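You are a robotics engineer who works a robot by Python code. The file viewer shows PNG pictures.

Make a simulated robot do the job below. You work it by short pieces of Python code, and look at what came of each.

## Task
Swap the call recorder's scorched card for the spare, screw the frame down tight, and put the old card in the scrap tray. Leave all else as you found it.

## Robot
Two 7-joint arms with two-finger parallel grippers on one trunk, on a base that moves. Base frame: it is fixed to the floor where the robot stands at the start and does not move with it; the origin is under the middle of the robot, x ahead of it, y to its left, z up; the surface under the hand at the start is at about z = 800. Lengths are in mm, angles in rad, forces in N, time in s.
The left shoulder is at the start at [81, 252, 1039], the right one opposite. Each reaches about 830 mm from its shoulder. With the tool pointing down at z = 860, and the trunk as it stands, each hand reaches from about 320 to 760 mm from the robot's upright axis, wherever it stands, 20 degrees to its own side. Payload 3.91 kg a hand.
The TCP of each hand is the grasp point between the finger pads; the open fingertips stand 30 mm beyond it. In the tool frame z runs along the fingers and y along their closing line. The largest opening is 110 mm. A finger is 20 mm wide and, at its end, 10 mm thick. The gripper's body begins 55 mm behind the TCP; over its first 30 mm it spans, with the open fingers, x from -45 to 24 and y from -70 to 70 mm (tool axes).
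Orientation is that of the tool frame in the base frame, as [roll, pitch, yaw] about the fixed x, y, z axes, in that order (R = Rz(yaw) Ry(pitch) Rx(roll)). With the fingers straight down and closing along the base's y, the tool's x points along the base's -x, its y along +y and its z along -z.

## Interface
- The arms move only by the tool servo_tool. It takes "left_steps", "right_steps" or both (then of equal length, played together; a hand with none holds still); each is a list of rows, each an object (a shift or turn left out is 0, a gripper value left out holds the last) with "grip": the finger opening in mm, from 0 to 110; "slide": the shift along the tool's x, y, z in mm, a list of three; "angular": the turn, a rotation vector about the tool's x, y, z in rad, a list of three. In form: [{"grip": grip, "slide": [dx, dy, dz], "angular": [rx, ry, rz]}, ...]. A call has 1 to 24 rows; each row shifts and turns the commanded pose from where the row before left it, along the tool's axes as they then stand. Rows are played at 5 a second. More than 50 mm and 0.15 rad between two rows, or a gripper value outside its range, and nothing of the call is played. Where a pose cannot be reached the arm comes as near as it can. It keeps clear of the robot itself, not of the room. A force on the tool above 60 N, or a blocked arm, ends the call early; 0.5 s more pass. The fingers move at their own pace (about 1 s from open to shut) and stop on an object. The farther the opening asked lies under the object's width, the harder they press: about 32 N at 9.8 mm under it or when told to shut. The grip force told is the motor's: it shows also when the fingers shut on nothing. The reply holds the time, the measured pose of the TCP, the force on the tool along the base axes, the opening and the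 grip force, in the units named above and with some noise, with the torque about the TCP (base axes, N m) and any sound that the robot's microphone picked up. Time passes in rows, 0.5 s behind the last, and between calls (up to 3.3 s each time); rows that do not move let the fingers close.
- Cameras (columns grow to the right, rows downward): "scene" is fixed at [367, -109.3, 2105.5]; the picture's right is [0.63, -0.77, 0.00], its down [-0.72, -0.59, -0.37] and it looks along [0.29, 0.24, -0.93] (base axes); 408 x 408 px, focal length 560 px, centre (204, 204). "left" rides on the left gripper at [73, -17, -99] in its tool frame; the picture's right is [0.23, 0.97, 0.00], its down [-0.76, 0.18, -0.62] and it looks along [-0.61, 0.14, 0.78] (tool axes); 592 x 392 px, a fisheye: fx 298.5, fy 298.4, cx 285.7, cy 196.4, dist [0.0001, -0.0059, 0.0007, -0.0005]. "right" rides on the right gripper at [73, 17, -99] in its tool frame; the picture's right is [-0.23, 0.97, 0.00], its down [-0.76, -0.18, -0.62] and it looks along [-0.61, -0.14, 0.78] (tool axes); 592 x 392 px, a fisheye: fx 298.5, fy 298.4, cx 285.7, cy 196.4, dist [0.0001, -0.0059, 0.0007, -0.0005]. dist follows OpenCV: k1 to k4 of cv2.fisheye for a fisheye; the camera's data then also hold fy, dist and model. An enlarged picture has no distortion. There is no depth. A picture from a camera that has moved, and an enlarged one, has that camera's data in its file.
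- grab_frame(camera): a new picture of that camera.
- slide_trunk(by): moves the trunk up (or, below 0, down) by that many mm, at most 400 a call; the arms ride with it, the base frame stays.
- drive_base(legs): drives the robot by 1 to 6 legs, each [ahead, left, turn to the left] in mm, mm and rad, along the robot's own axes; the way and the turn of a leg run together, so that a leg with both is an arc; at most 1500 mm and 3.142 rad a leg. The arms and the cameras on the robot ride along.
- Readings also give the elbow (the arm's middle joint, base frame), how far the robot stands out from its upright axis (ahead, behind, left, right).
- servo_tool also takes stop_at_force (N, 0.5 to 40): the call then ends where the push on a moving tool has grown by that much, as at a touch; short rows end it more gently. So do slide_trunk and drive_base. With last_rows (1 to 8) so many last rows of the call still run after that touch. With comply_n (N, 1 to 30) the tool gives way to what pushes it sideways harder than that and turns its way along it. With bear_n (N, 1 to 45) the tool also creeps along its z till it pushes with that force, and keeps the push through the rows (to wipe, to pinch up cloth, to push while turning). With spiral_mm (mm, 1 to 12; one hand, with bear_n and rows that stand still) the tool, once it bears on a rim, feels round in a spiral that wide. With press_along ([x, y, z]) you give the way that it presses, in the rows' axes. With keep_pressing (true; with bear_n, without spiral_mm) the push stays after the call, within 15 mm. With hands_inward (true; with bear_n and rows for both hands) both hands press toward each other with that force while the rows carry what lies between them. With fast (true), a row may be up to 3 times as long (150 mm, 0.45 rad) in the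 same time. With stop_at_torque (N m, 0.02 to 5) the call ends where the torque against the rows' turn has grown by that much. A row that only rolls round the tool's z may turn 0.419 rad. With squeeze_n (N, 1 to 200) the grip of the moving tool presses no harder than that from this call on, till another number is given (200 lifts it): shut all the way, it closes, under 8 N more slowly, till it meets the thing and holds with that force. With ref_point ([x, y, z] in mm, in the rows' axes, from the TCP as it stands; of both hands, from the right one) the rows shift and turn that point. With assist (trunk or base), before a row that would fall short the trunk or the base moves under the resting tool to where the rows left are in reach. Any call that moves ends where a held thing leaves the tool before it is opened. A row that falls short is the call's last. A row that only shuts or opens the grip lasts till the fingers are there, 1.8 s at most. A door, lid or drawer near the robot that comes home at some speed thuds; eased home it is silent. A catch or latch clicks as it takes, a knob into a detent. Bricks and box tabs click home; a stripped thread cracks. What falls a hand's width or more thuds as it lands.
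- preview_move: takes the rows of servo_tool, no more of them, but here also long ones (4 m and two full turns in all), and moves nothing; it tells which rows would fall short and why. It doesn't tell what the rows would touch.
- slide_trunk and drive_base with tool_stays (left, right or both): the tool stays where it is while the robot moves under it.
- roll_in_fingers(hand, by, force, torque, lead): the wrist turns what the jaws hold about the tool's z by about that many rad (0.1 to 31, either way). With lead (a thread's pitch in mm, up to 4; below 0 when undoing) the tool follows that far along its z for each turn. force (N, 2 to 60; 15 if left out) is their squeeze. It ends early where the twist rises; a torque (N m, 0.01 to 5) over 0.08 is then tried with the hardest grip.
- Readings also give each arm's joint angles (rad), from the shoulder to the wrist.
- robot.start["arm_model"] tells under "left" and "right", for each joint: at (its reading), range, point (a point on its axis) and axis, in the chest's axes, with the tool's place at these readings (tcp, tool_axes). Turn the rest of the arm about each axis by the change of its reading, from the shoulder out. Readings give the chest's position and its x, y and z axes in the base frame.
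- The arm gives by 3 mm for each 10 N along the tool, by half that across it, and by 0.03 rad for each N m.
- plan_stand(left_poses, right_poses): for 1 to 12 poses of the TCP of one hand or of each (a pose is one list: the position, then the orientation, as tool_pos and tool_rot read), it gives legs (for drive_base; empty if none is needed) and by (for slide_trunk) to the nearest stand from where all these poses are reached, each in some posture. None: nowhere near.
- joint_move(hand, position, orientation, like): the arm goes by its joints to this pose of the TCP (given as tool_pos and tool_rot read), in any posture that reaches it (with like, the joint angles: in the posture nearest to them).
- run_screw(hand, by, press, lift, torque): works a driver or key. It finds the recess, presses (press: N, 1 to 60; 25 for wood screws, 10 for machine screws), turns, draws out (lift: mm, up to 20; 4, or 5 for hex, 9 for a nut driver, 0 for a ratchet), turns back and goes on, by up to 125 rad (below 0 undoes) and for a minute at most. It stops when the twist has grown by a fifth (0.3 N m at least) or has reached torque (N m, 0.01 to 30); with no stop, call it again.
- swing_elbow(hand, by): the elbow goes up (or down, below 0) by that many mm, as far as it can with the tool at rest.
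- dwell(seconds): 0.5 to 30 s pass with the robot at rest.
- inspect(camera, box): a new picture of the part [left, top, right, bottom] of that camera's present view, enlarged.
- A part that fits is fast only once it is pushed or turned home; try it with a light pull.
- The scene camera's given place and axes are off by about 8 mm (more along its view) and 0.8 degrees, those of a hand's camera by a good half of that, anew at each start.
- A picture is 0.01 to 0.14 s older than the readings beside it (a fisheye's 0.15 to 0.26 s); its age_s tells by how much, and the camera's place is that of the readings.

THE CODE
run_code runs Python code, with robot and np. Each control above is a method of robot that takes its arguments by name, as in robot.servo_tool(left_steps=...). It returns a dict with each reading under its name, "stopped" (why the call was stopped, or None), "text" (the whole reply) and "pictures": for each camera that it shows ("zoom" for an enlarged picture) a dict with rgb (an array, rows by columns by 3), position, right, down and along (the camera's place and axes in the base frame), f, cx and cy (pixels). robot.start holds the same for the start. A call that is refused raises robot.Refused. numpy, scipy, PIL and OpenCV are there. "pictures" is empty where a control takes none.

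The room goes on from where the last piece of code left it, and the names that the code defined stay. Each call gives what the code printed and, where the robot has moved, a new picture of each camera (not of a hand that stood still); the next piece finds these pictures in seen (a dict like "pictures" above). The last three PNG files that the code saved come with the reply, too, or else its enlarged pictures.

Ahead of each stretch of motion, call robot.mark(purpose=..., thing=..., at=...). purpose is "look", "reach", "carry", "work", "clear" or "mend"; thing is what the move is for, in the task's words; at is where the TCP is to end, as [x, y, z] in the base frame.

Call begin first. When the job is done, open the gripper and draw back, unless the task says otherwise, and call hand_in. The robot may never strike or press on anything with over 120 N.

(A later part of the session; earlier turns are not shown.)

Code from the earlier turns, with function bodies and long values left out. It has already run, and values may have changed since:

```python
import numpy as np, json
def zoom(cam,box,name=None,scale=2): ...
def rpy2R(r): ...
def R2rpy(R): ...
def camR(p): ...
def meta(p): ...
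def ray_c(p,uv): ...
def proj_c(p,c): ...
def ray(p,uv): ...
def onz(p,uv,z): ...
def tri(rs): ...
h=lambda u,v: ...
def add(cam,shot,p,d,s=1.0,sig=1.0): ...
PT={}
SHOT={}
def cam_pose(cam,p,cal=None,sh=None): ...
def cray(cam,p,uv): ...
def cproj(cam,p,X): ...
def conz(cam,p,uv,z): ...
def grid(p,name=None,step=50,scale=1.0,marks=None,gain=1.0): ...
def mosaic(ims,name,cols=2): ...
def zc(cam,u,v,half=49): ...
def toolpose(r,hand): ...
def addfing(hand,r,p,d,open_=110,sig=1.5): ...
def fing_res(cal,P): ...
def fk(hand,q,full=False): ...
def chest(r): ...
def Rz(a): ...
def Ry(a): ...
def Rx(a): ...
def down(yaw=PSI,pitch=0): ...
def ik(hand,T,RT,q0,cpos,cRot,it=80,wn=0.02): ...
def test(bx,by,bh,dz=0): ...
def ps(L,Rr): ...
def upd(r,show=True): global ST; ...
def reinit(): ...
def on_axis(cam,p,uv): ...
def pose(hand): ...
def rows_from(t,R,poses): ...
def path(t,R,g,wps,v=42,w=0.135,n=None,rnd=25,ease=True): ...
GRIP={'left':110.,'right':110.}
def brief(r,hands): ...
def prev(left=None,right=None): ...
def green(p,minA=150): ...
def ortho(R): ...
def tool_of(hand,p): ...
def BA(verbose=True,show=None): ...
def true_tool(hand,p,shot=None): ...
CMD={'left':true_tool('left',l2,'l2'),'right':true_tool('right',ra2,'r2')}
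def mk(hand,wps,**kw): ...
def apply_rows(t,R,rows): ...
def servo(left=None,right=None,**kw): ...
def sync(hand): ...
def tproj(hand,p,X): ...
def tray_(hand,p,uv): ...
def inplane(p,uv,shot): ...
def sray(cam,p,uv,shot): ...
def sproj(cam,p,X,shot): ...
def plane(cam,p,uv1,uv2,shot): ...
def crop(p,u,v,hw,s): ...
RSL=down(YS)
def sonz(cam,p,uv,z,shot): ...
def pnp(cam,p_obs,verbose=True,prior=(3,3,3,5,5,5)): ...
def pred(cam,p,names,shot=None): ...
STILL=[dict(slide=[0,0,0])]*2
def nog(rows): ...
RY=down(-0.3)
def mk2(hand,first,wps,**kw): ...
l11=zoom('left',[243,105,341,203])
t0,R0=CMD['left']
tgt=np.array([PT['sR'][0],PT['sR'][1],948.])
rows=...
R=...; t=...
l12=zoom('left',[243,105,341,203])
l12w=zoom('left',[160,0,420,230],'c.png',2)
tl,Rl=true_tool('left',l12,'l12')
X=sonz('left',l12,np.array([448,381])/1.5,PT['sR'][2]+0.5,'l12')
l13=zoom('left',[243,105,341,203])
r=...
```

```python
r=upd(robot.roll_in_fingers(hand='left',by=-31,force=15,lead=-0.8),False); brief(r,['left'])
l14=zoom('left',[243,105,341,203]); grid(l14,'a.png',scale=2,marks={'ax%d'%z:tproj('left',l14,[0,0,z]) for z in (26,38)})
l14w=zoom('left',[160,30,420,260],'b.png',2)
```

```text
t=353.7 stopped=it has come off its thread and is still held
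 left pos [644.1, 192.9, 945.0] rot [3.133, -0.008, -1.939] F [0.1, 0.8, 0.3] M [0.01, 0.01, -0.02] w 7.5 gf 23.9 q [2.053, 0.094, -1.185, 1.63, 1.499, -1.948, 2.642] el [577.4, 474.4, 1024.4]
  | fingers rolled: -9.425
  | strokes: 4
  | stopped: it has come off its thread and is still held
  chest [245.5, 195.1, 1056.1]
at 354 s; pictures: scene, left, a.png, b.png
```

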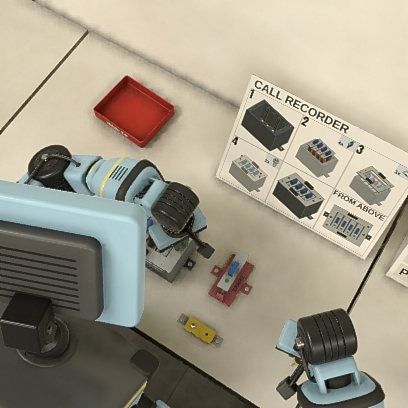

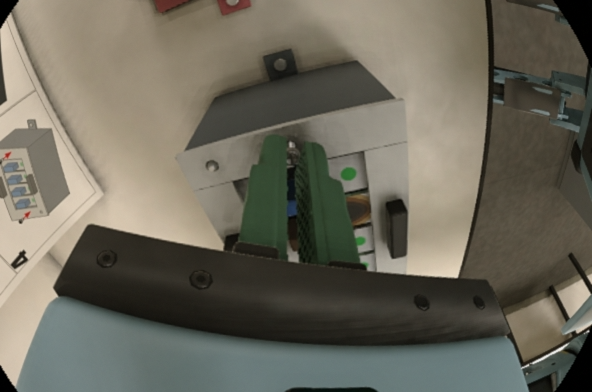

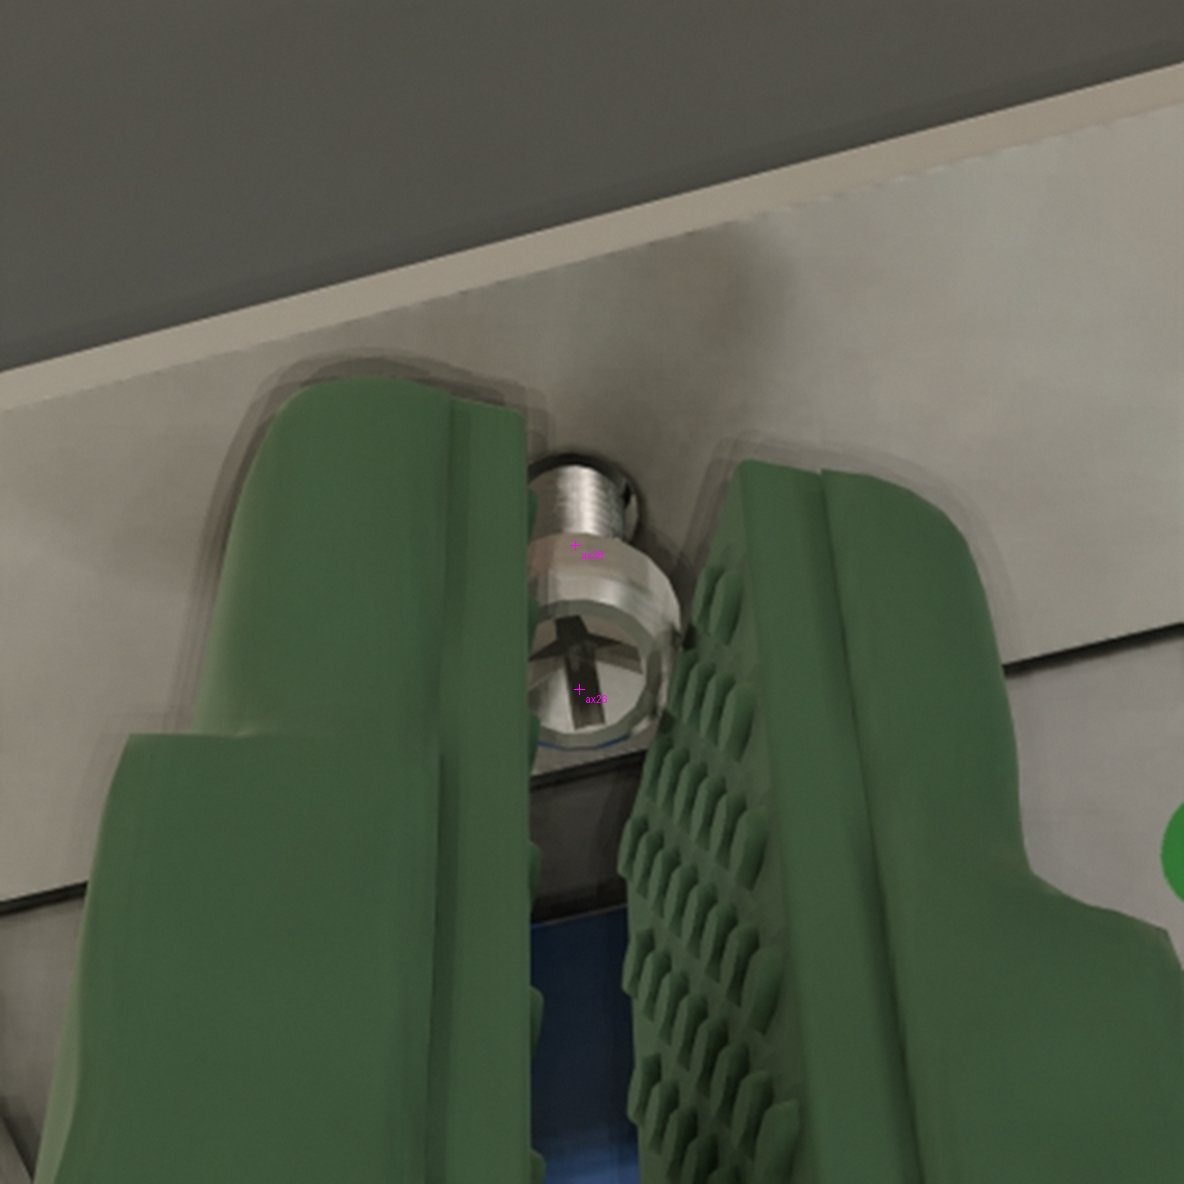

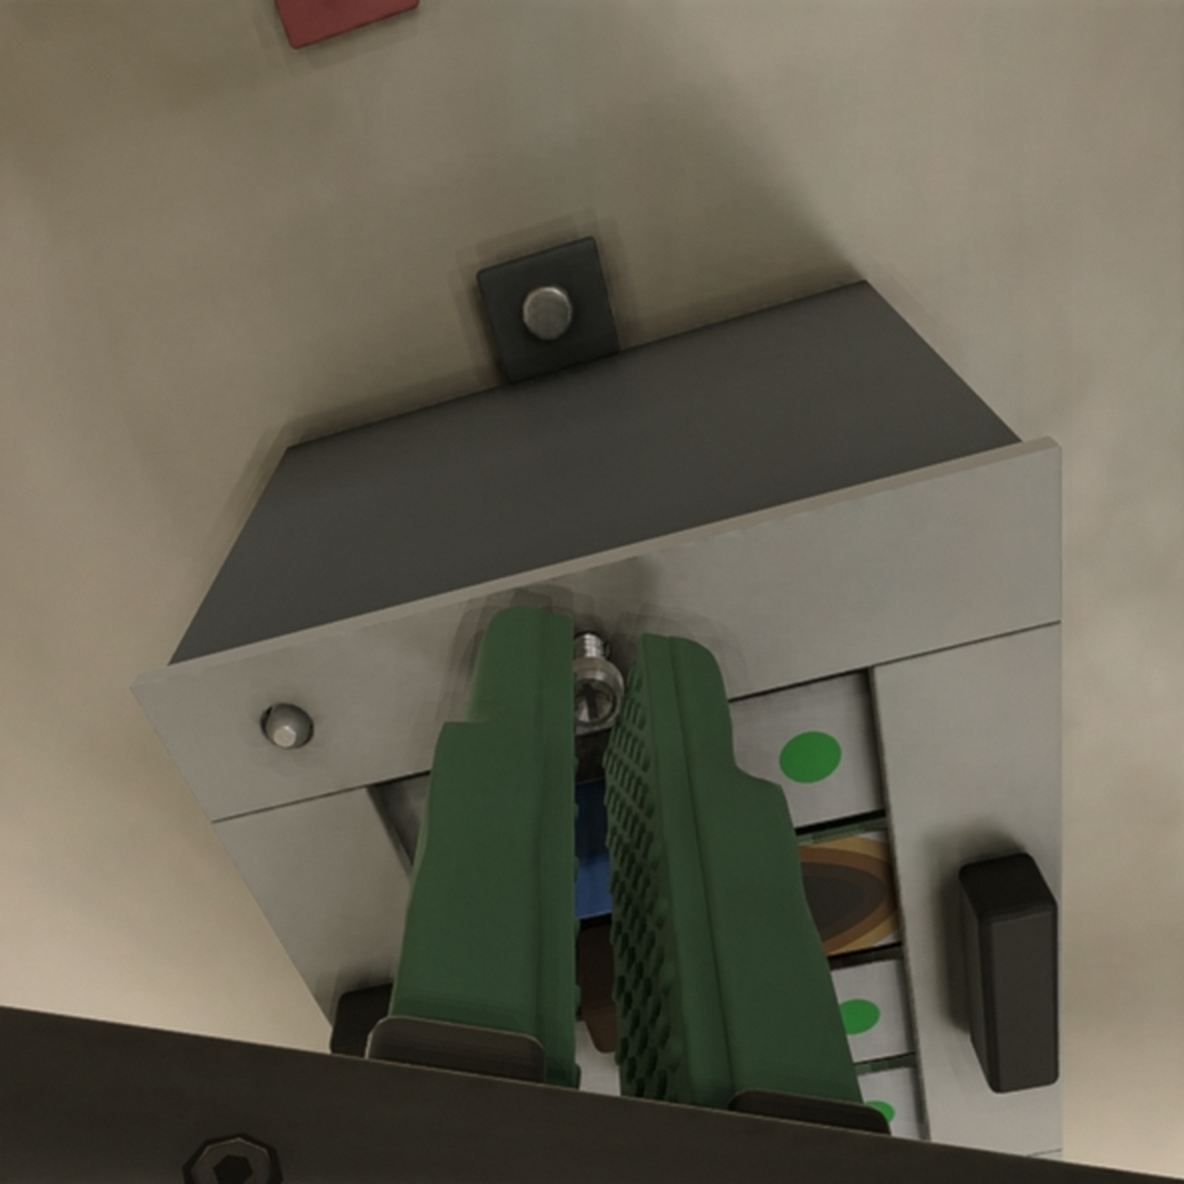

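```python
add('left','l14',l14w,dict(dot4=(810,756),wNR=(875,666),wFR=(365,786),seamNR=(1060,621),seamFR=(211,823),NR=(1061,449),FR=(130,689),holeFR=(287,725),tabR=(546,314)),2,1.0)
BA(False); tl,Rl=true_tool('left',l14,'l14'); print(tl,R2rpy(Rl).round(4).tolist())
X=np.array([*PT['sR'][:2],902.35]); print('hole in tool',Rl.T@(X-tl))
o,d=tray_('left',l14,h(578,464))
for z in (39,40,41): print(z,o+d*(z-o[2])/d[2])
CMD['left']=((tl+pose('left')[0])/2,ortho(Rl+pose('left')[1])); GRIP['left']=0; t0,R0=CMD['left']
tgt=PT['yR']+[0,0,40.5+6]
wps=[(t0+[-10,-14,22],down(1.05),None),(np.array([570,90,940.]),down(0.1),None),(tgt+[0,0,25],RY,None),(tgt,RY,None)]
rows=nog(mk2('left',[(t0+[0,0,7],None,None)],wps,rnd=15,v=36))+STILL
t,R=CMD['left']
for row in rows: t,R=apply_rows(t,R,[row]); print((t+R@[0,0,40.5]).round(),end=' ')
prev(rows)
robot.mark(purpose='carry',thing='right frame screw to the yellow block',at=[float(x) for x in PT['yR']+[0,0,34]])
r=servo(left=rows)
l15=zoom('left',[243,105,341,203]); grid(l15,'a.png',scale=2,marks={'ax%d'%z:tproj('left',l15,[0,0,z]) for z in (28,40.5,46.5)})
l15w=zoom('left',[200,50,420,230],'b.png',2)
```

```text
[644.31 192.56 943.89] [3.1341, -0.0097, -1.939]
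hole in tool [-0.6   0.04 41.54]
39 [ 3.4 -0.7 39. ]
40 [ 2.89 -0.56 40.  ]
41 [ 2.38 -0.42 41.  ]
[644. 193. 911.] [639. 185. 919.] [630. 173. 924.] [621. 161. 921.] [612. 148. 917.] [603. 136. 913.] [594. 124. 910.] [585. 111. 906.] [576.  99. 902.] [568.  85. 893.] [558.  67. 873.] [549.  49. 852.] [543.  36. 827.] [543.  35. 812.] [543.  35. 812.] [543.  35. 812.] left hand would fall short: row 12, 13 (row 12: the arm would meet the robot's body; short by 7.0 mm and 0.035 rad; the last pose is in reach with the trunk moved by 50.0 mm; with assist the robot looks for a place from which the rows are in reach)
t=356.5 stopped=None
 left pos [551.4, 52.7, 898.2] rot [-3.138, 0.004, 2.98] F [-0.7, 0.4, 1.4] M [-0.02, 0.01, -0.02] w 7.5 gf 24.6 q [2.161, -0.243, -1.461, 1.548, 1.576, -1.677, 1.562] el [566.9, 360.1, 1058.0]
  | left hand out of reach, approached as far as the arm can: row 12 (row 12: the arm would meet the robot's body; short by 9.0 mm and 0.035 rad)
  | left joints allow a turn about the tool's z of: [4.538, -0.698]
  chest [244.0, 194.3, 1058.5]
  left meas-cmd [ 8.66 17.25 45.76] [ -4.4  -3.1 138.4]
at 356 s; pictures: scene, left, a.png, b.png
```

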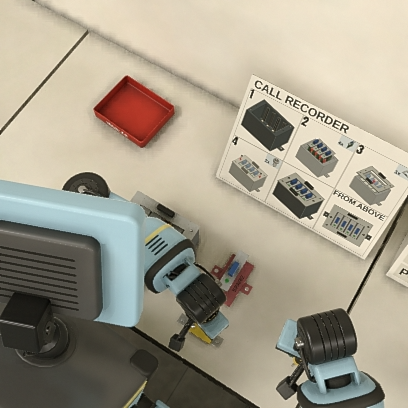

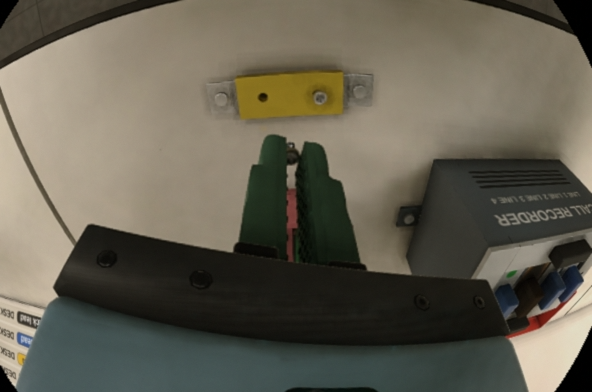

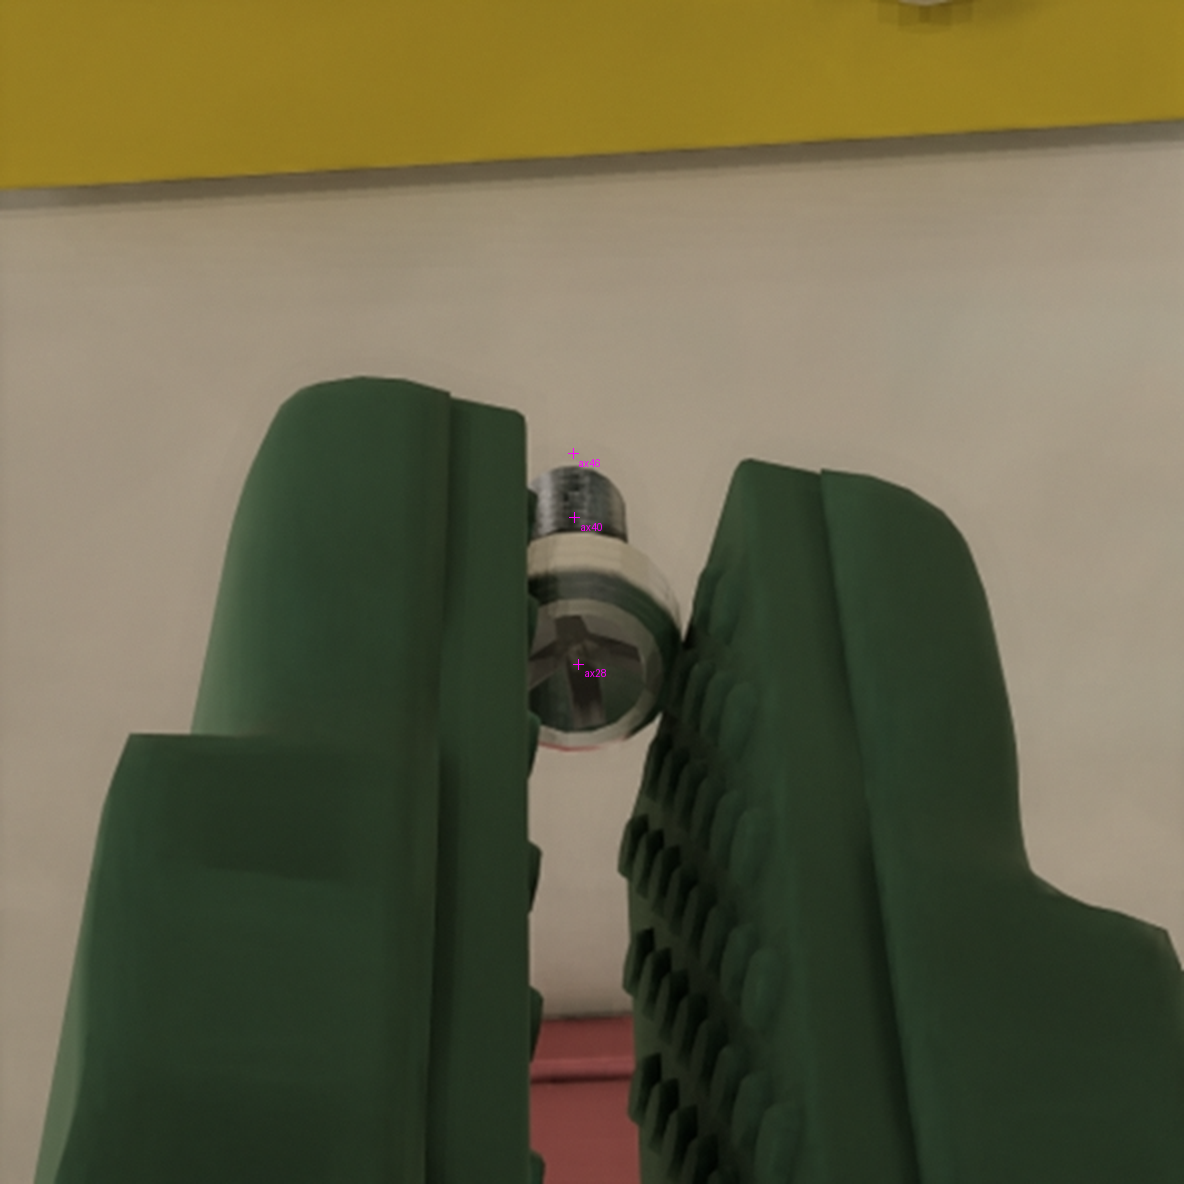

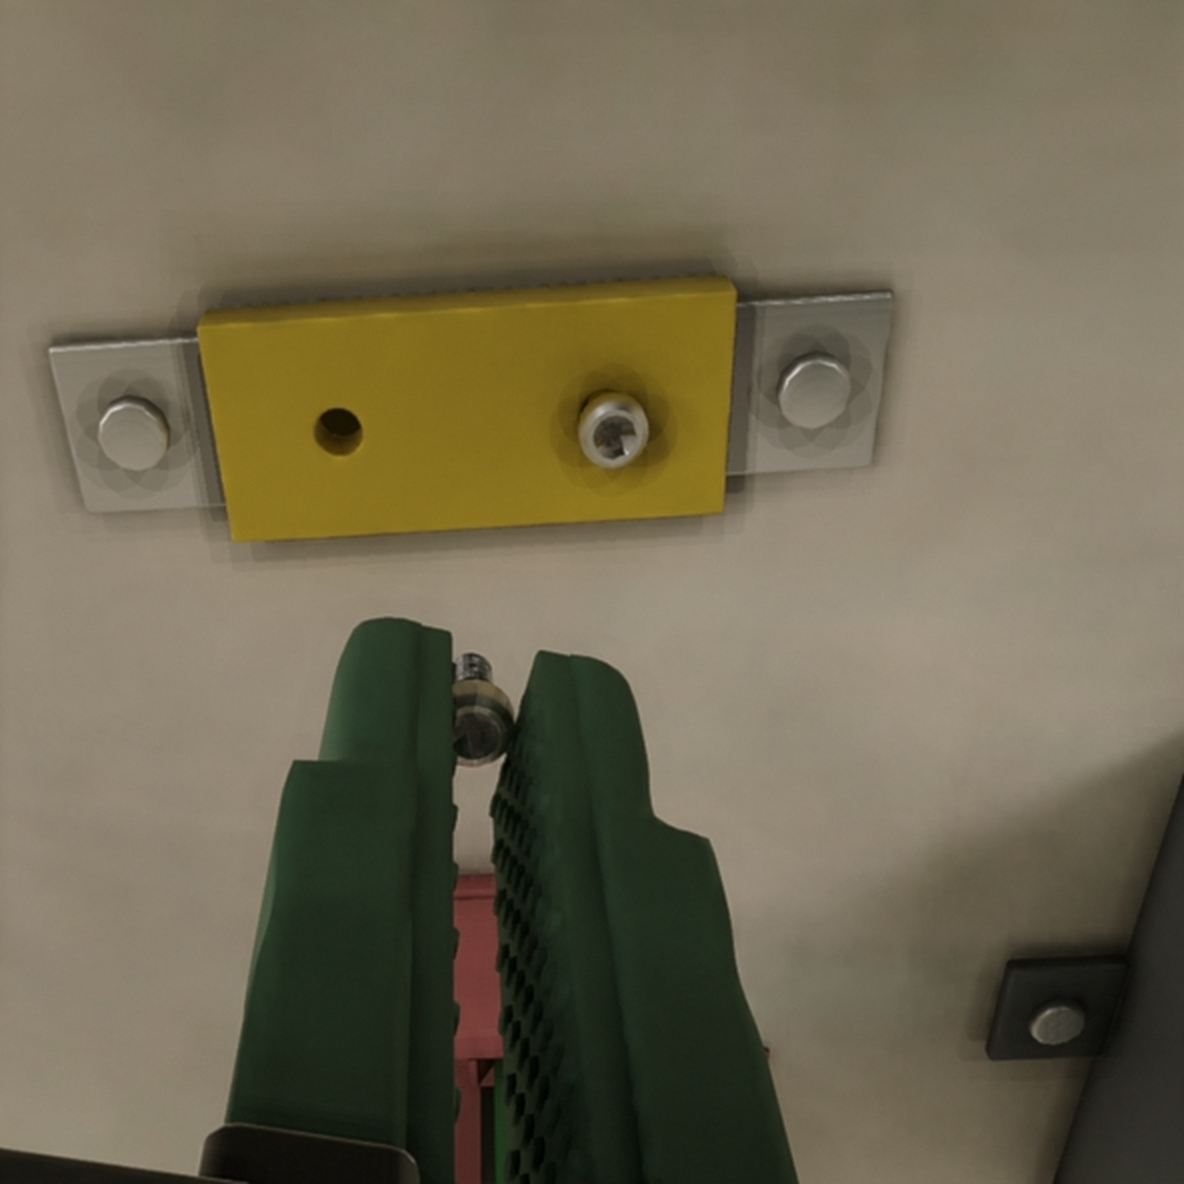

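```python
sync('left'); sync('right')
def pv(hand,wps):
    t,R=CMD[hand]; rows=rows_from(t,R,[(np.array(p,float),Q,None) for p,Q in wps])
    return robot.preview_move(**{hand+'_steps':rows})['text']
for dy in (0,25,35):
    d=np.array([0,dy,0.]); print('shift',dy)
    print('  yR',pv('left',[(PT['yR']+[0,0,47]+d,RY),(PT['yR']+[0,0,32]+d,RY)]))
    print('  spare',pv('left',[(np.array([600,90,960])+d,down()),(np.array([679,69,945])+d,down()),(np.array([679,69,917])+d,down()),(np.array([679,69,975])+d,down()),(np.array([660,150,1030])+d,down())]))
    print('  right',pv('right',[(np.array([644,193,1100])+d,down(-0.5)),(np.array([626,339,1105])+d,down(-0.5)),(np.array([626,339,1080])+d,down(-0.5)),(np.array([626,339,1080])+d,down(0.4))]))
```

```text
shift 0
  yR left hand would fall short: row 1 (row 1: the arm would meet the robot's body; short by 47.0 mm and 0.14 rad; the last pose is in reach with the trunk moved by 50.0 mm; with assist the robot looks for a place from which the rows are in reach)
  spare left hand would fall short: row 2, 3, 4 (row 2: the arm would meet the robot's body; short by 31.0 mm and 0.0 rad; another posture of the arm reaches the last pose; with assist the robot looks for a place from which the rows are in reach)
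  right right hand would fall short: row 1, 2, 3, 4 (row 1: the arm would meet the other arm; short by 59.0 mm and 0.122 rad; the last pose is in reach with the trunk moved by -50.0 mm; with assist the robot looks for a place from which the rows are in reach)
shift 25
  yR every row is in reach
  spare every row is in reach
  right right hand would fall short: row 1, 2, 3, 4 (row 1: the arm would meet the other arm; short by 97.0 mm and 0.192 rad; no clear posture reaches the last pose from here; it does with the base -71.0 mm ahead and 71.0 to the left; with assist the robot looks for a place from which the rows are in reach)
shift 35
  yR every row is in reach
  spare every row is in reach
  right right hand would fall short: row 1, 2, 3, 4 (row 1: the arm would meet the other arm; short by 107.0 mm and 0.209 rad; no clear posture reaches the last pose from here; it does with the base 0.0 mm ahead and 200.0 to the left and the trunk moved by 150.0; with assist the robot looks for a place from which the rows are in reach)
at 356 s; pictures: scene
```

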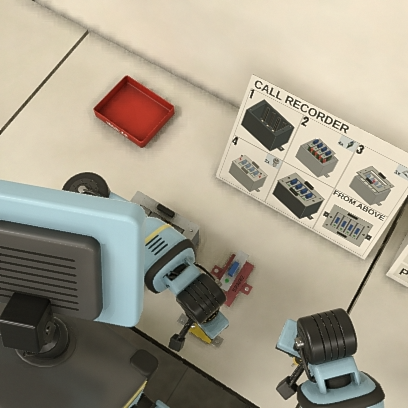

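```python
r=upd(robot.drive_base(legs=[[0,-30,0]]),False); brief(r,['left','right'])
def resync(hand):
    t,R=pose(hand); f=robot.grab_frame(camera=hand)['pictures'][hand]; t2,R2=tool_of(hand,f); CMD[hand]=((t+t2)/2,ortho(R+R2))
resync('left'); resync('right')
tgt=PT['yR']+[0,0,40.5+6]
rows=nog(mk('left',[(tgt+[0,0,16],RY,None),(tgt,RY,None)],v=24,rnd=10))+STILL
txt=robot.preview_move(left_steps=rows)['text']; print(txt)
def okp(txt): return txt.startswith('every row')
if okp(txt):
    r=servo(left=rows)
    l15=zoom('left',[243,105,341,203]); grid(l15,'a.png',scale=2,marks={'ax%d'%z:tproj('left',l15,[0,0,z]) for z in (28,40.5,46.5)})
    l15w=zoom('left',[210,50,430,230],'b.png',2)
```

```text
t=357.8 stopped=None
 left pos [553.3, 23.9, 897.0] rot [-3.139, 0.002, 2.981] F [0.1, -0.3, -0.4] M [0.04, 0.02, 0.01] w 7.5 gf 24.5 q [2.161, -0.241, -1.461, 1.548, 1.578, -1.676, 1.564] el [570.2, 331.6, 1057.7]
 right pos [591.6, -182.2, 1085.4] rot [3.142, 0.002, -2.889] F [-0.2, 1.0, -0.2] M [-0.01, 0.02, -0.01] w 29.1 gf 31.4 q [2.889, 1.243, -1.681, 2.002, -1.086, 1.995, -2.477] el [403.9, -381.0, 1134.4]
  chest [247.9, 165.4, 1058.8]
every row is in reach
t=359.0 stopped=None
 left pos [543.2, 34.8, 854.1] rot [3.141, 0.0, 2.845] F [0.3, 0.5, 0.8] M [0.02, 0.02, 0.02] w 7.5 gf 24.7 q [2.103, -0.204, -1.518, 1.634, 1.524, -1.637, 1.471] el [574.3, 340.1, 1024.7]
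  | left_mean force: [-0.56, -0.31, -0.36]
  | right_mean force: [-0.33, 0.3, -0.92]
  | left joints allow a turn about the tool's z of: [4.363, -1.571]
  chest [248.3, 165.8, 1050.6]
  left meas-cmd [ 0.46 -0.65  1.66] [ 0.6 -0.2  3.4]
at 359 s; pictures: scene, right, left, a.png, b.png
```

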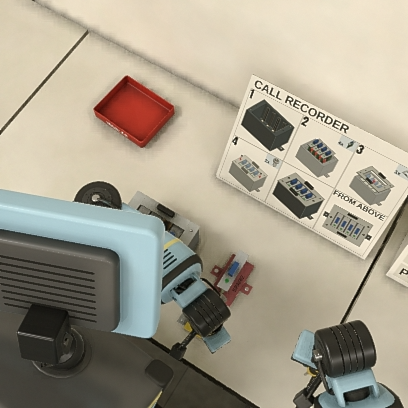

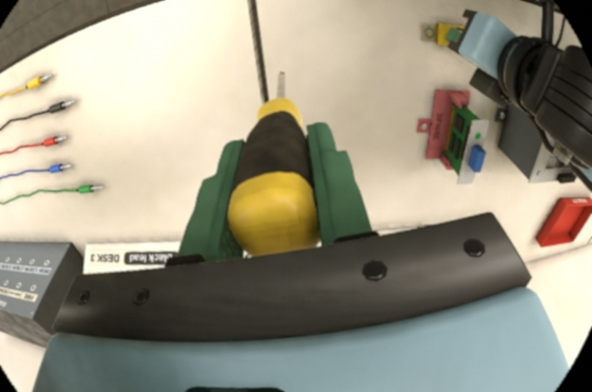

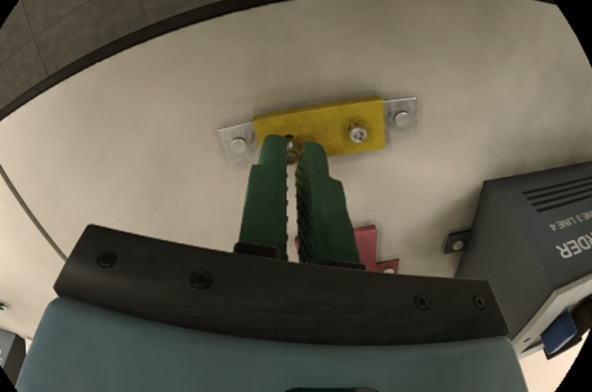

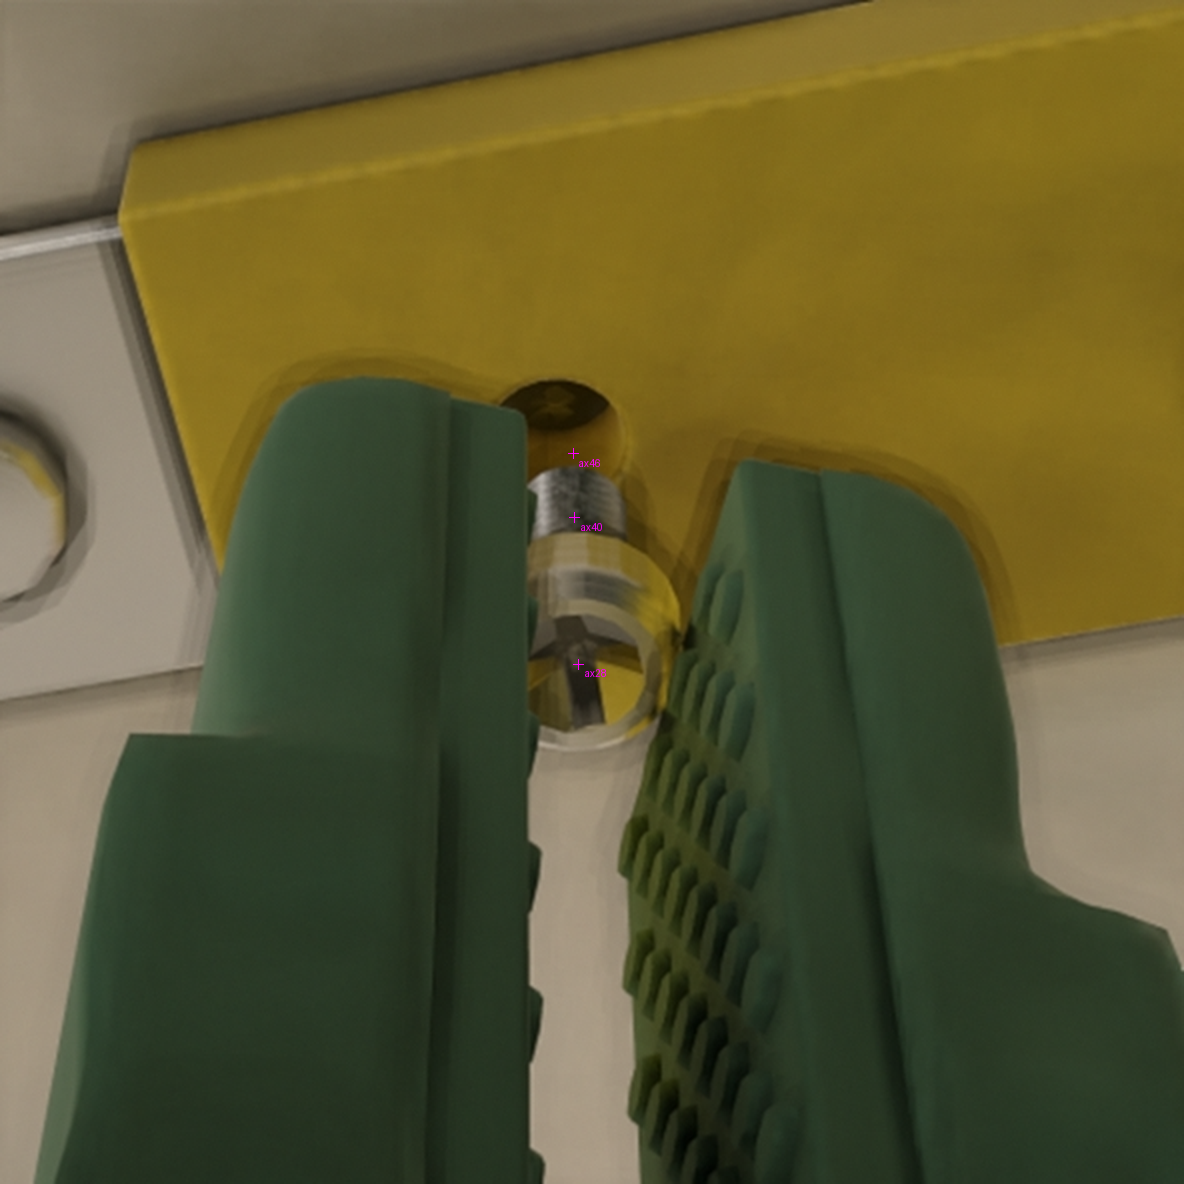

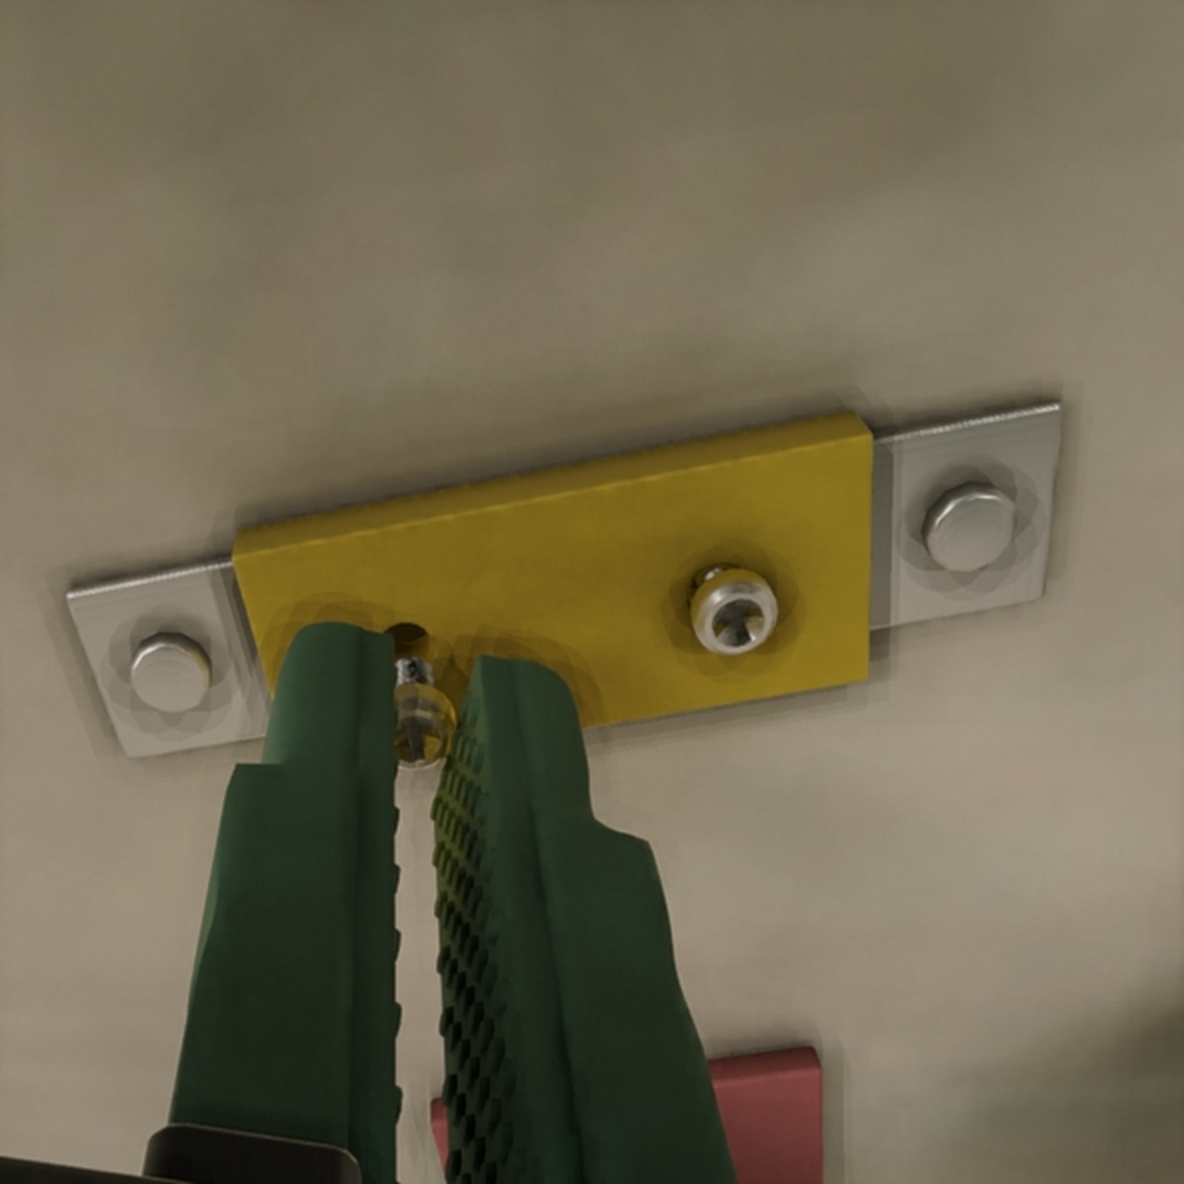

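```python
add('left','l15',l15w,dict(ybR=(168,676),ybL=(969,530),yNR=(233,558),yFL=(868,679)),2,1.0)
add('left','l15',l15,dict(yR=(557,444)),2,1.5)
BA(False); tl,Rl=true_tool('left',l15,'l15'); print(tl,R2rpy(Rl).round(4).tolist(),CMD['left'][0])
HY=Rl.T@(PT['yR']-tl); print('hole in tool',HY)
d=HY[:2]-np.array([0.0,0.0]); print(d)
assert np.linalg.norm(d)<2
CMD['left']=(np.r_[tl[:2],(tl[2]+CMD['left'][0][2])/2],CMD['left'][1])
rows=[dict(slide=[float(d[0]),float(d[1]),2.0]),dict(slide=[0,0,2.0])]+[dict(slide=[0,0,1.2])]*7
r=servo(left=rows+STILL,stop_at_force=2.5)
l16=zoom('left',[243,105,341,203]); grid(l16,'a.png',scale=1.3)
```

```text
[542.92  36.06 853.07] [3.1412, -0.0011, 2.8431] [542.74  35.45 852.44]
hole in tool [-0.13 -0.76 47.41]
[-0.13 -0.76]
t=361.6 stopped=stopped in row 10 (left hand): the force on the tool changed by as much as was asked; the commanded pose now lies on the row's line, as far along as the tool got
 left pos [542.3, 34.7, 841.8] rot [-3.14, 0.0, 2.845] F [-0.1, -0.5, 0.7] M [0.02, 0.01, 0.01] w 7.5 gf 24.5 q [2.086, -0.206, -1.538, 1.632, 1.504, -1.623, 1.471] el [573.0, 343.4, 1017.6]
  | left joints allow a turn about the tool's z of: [4.363, -1.571]
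  | stopped in row 10 (left hand): the force on the tool changed by as much as was asked; the commanded pose now lies on the row's line, as far along as the tool got
  chest [248.2, 165.8, 1050.6]
  left meas-cmd [-0.52 -0.6   1.45] [-1.5  0.5  3.4]
at 362 s; pictures: scene, left, a.png
```

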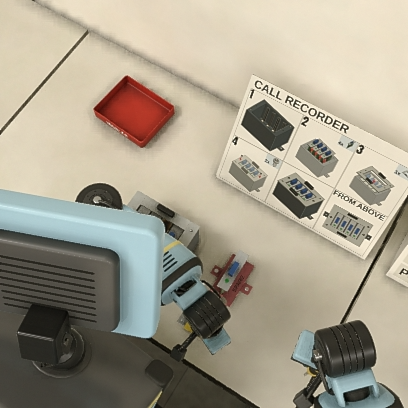

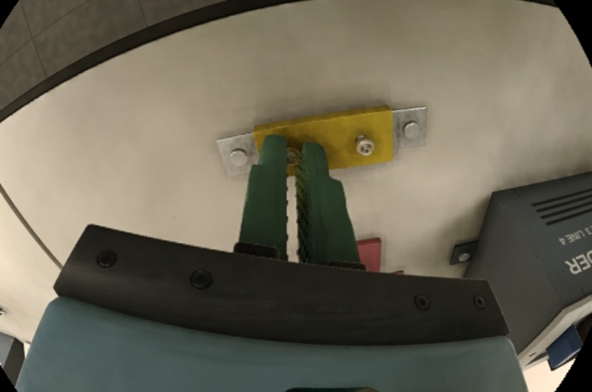

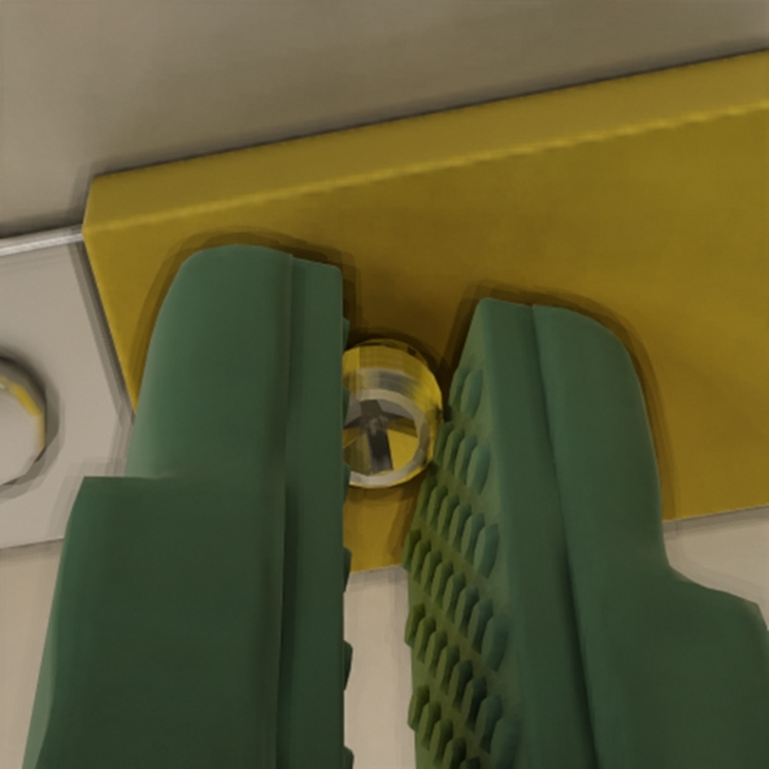

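```python
CMD['left']=(CMD['left'][0]+[0,0,1.0],CMD['left'][1]); t0,R0=CMD['left']
HN=np.array([PT['hN'][0],PT['hN'][1],950.])
rows=[dict(grip=18)]+mk2('left',[(t0+[0,0,12],None,18)],[(np.array([548,100,930.]),down(-0.7),24),(np.array([572,200,972.]),down(-1.25),30),(HN,RSL,30)],rnd=18)+STILL
t,R=CMD['left']
for row in rows: t,R=apply_rows(t,R,[row]); print((t+R@[0,0,31]).round(),end=' ')
txt=robot.preview_move(left_steps=rows)['text']; print(txt)
if okp(txt):
    robot.mark(purpose='reach',thing='frame',at=[float(HN[0]),float(HN[1]),934.5])
    r=servo(left=rows,squeeze_n=200)
    l17=zoom('left',[220,70,380,230],'a.png',1.0 and 2)
    l17w=zoom('left',[230,0,490,260],'b.png',2)
```

```text
[543.  35. 810.] [543.  35. 822.] [544.  48. 837.] [545.  68. 862.] [547.  89. 886.] [551. 111. 904.] [556. 134. 913.] [562. 158. 923.] [567. 181. 933.] [573. 207. 937.] [580. 244. 925.] [583. 260. 919.] [583. 260. 919.] [583. 260. 919.] every row is in reach
t=364.7 stopped=None
 left pos [581.7, 260.4, 949.9] rot [3.14, -0.001, 1.697] F [0.5, -0.2, 0.8] M [-0.01, 0.01, -0.02] w 30.4 gf 0.0 q [2.279, 0.468, -1.389, 2.058, 1.782, -1.728, 0.105] el [547.5, 561.8, 1084.5]
  | left_mean force: [-0.06, 0.39, 0.04]
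  | right_mean force: [-0.13, -0.15, -0.7]
  | left joints allow a turn about the tool's z of: [3.142, -2.967]
  chest [247.8, 164.7, 1053.6]
  left meas-cmd [-0.98  0.27 -0.1 ] [ 1.2 -1.5  2.7]
at 365 s; pictures: scene, left, a.png, b.png
```

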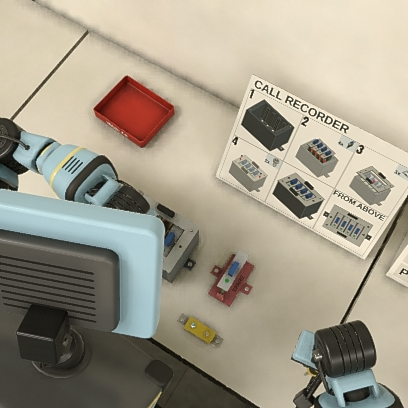

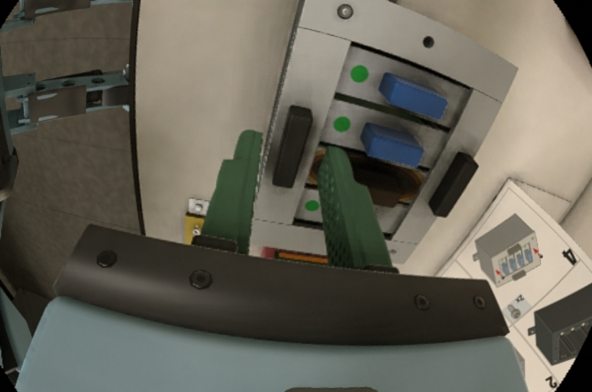

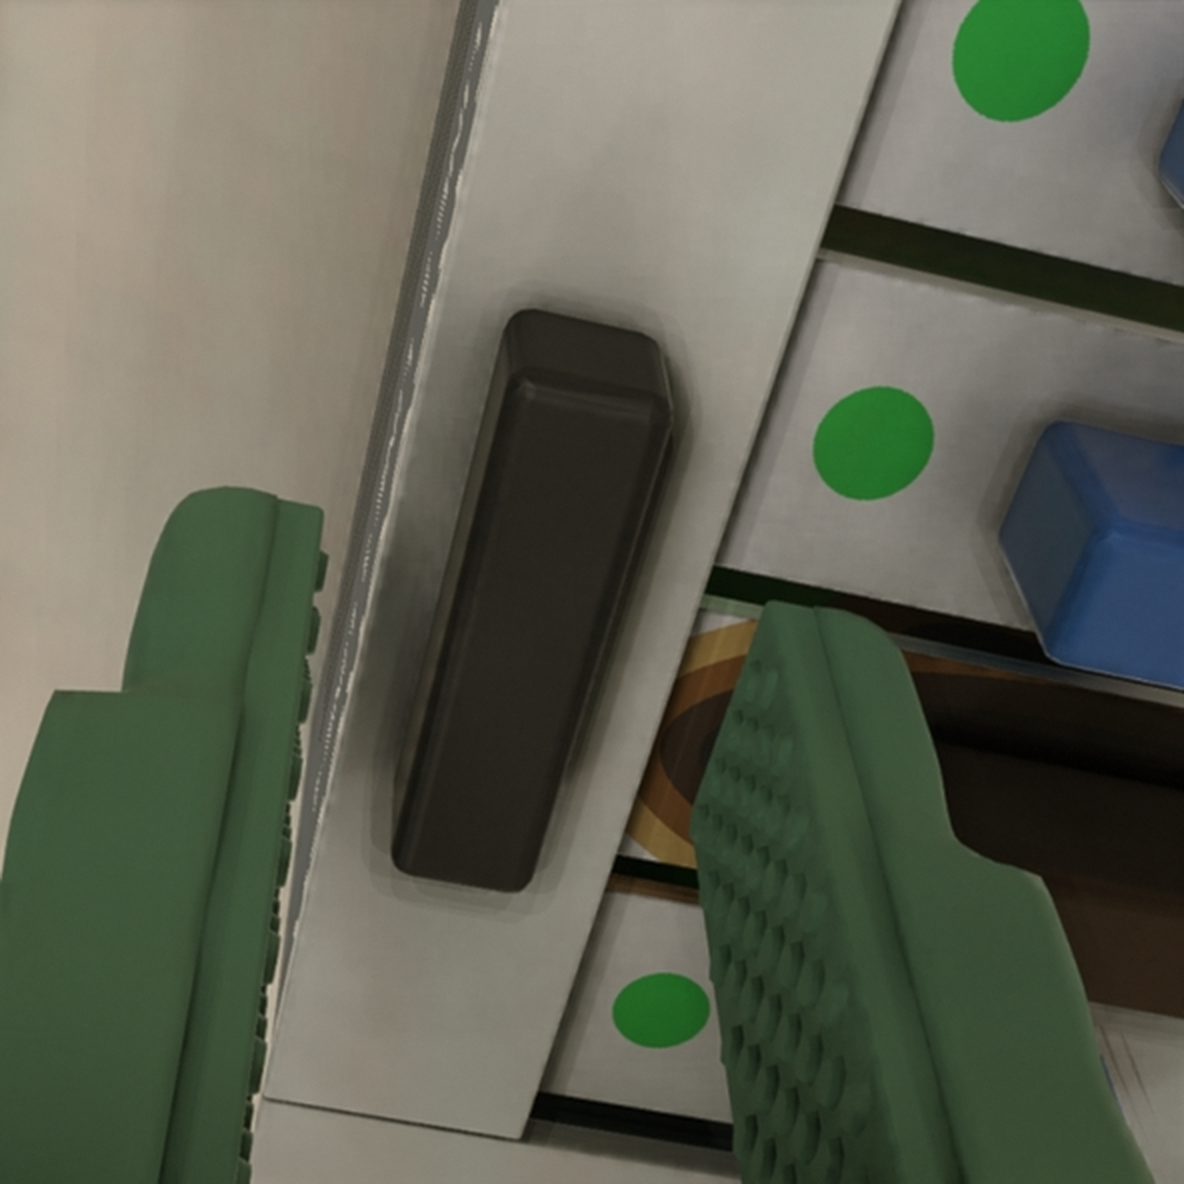

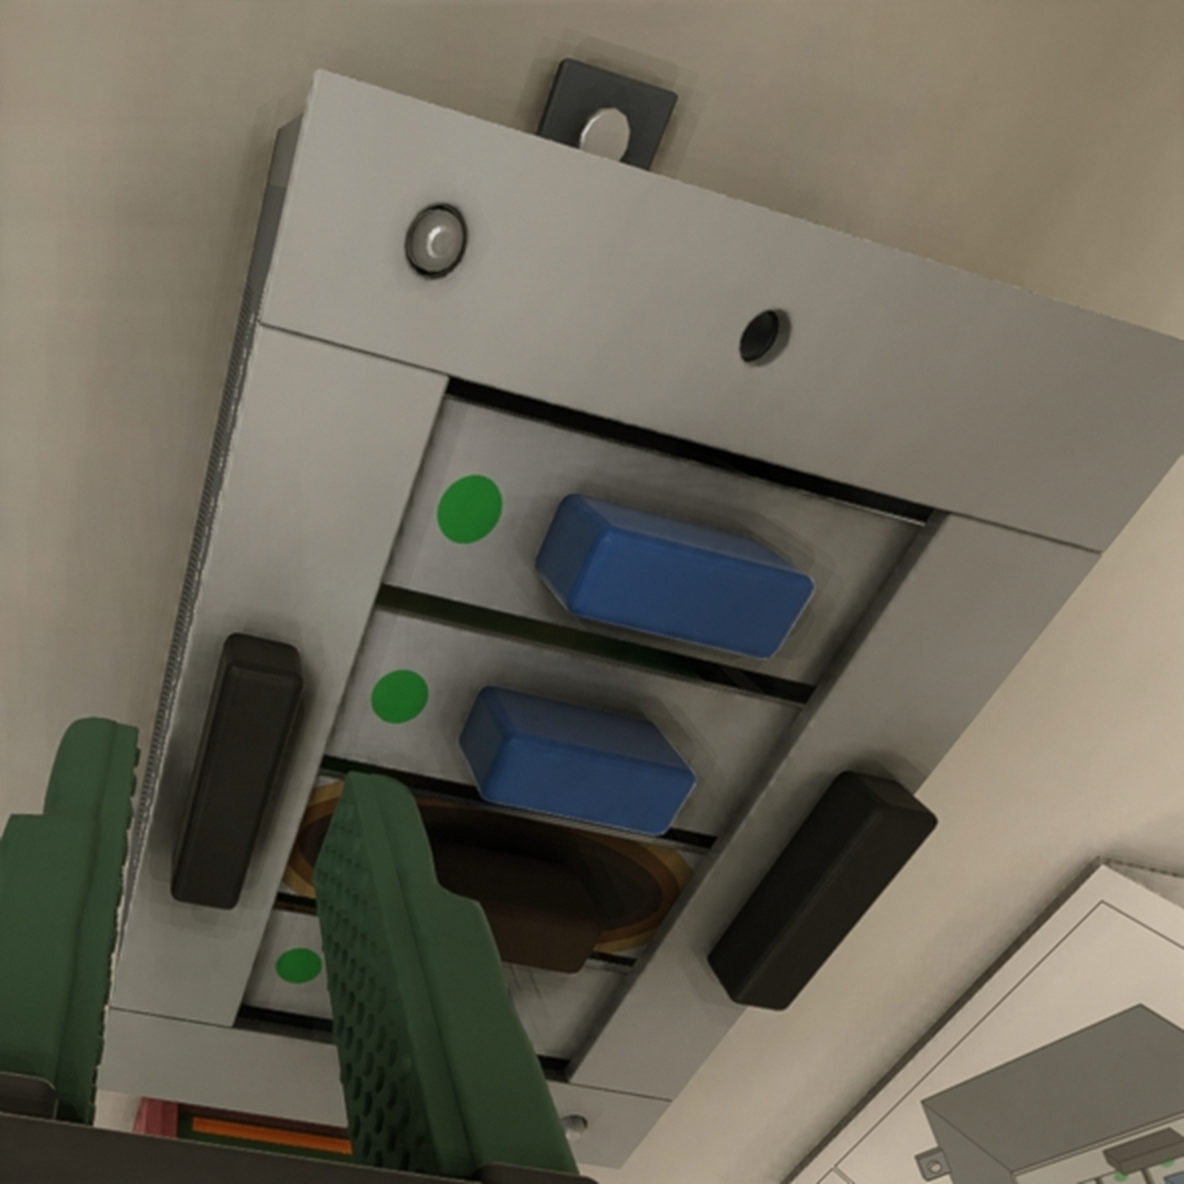

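```python
SHOT['l17']=pnp('left',[(l17w,dict(dot1=(470,509),dot2=(400,696),dot4=(299,965),NL=(317,69),holeNL=(436,240),seamNL=(259,321),wNL=(448,377),wFL=(946,513),seamFL=(1103,552),wNR=(233,1026),wFR=(570,1083),seamFR=(671,1101)),2)],prior=(1.5,1.5,1.5,2,2,2))
tl,Rl=true_tool('left',l17,'l17'); print(tl,R2rpy(Rl).round(4).tolist(),CMD['left'][0])
cs=np.array([sonz('left',l17,h(*uv),913.5,'l17') for uv in [(510,378),(673,403),(528,895),(389,870)]]); print(cs,cs.mean(0))
print('holeL',sonz('left',l17w,h(765,337),902.4,'l17'))
HNc=cs.mean(0)
CMD['left']=((tl+CMD['left'][0])/2,CMD['left'][1])
FGRIP=np.array([HNc[0],HNc[1],934.6])
r=servo(left=mk('left',[(FGRIP,RSL,24)],n=3)+[dict(grip=0)]+STILL)
l18w=zoom('left',[230,0,490,260],'b.png',2)
```

```text
pnp [ 0.61  0.31 -1.33  0.21 -1.07  0.6 ] +- [0.28 0.34 0.24 1.73 1.53 1.39] res [-0.3  0.4 -0.3  0.3 -0.1  0.5  0.4 -0.5 -0.3 -0.   0.8  0.7  0.1 -0.5  1.2 -0.  -0.9 -0.3 -0.7  0.2 -0.9 -0.5  0.5 -0.1]
[581.95 260.49 949.75] [-3.1415, -0.0038, 1.694] [582.68 260.13 950.  ]
[[574.62 278.99 913.5 ]
 [585.9  281.15 913.5 ]
 [591.57 237.73 913.5 ]
 [579.96 236.26 913.5 ]] [583.01 258.53 913.5 ]
holeL [626.18 339.63 902.4 ]
t=366.5 stopped=None
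 left pos [582.4, 259.2, 936.5] rot [-3.142, -0.001, 1.697] F [0.7, -1.1, 0.1] M [-0.04, -0.02, -0.01] w 11.2 gf 32.3 q [2.255, 0.468, -1.407, 2.068, 1.751, -1.712, 0.11] el [547.1, 562.3, 1077.5]
  | left_mean force: [0.03, 0.06, 0.2]
  | right_mean force: [0.01, -0.08, -1.16]
  | left joints allow a turn about the tool's z of: [3.142, -2.967]
  chest [247.9, 164.8, 1053.6]
  left meas-cmd [-0.61  0.67  1.9 ] [ 1.  -0.3  2.7]
at 367 s; pictures: scene, left, b.png
```

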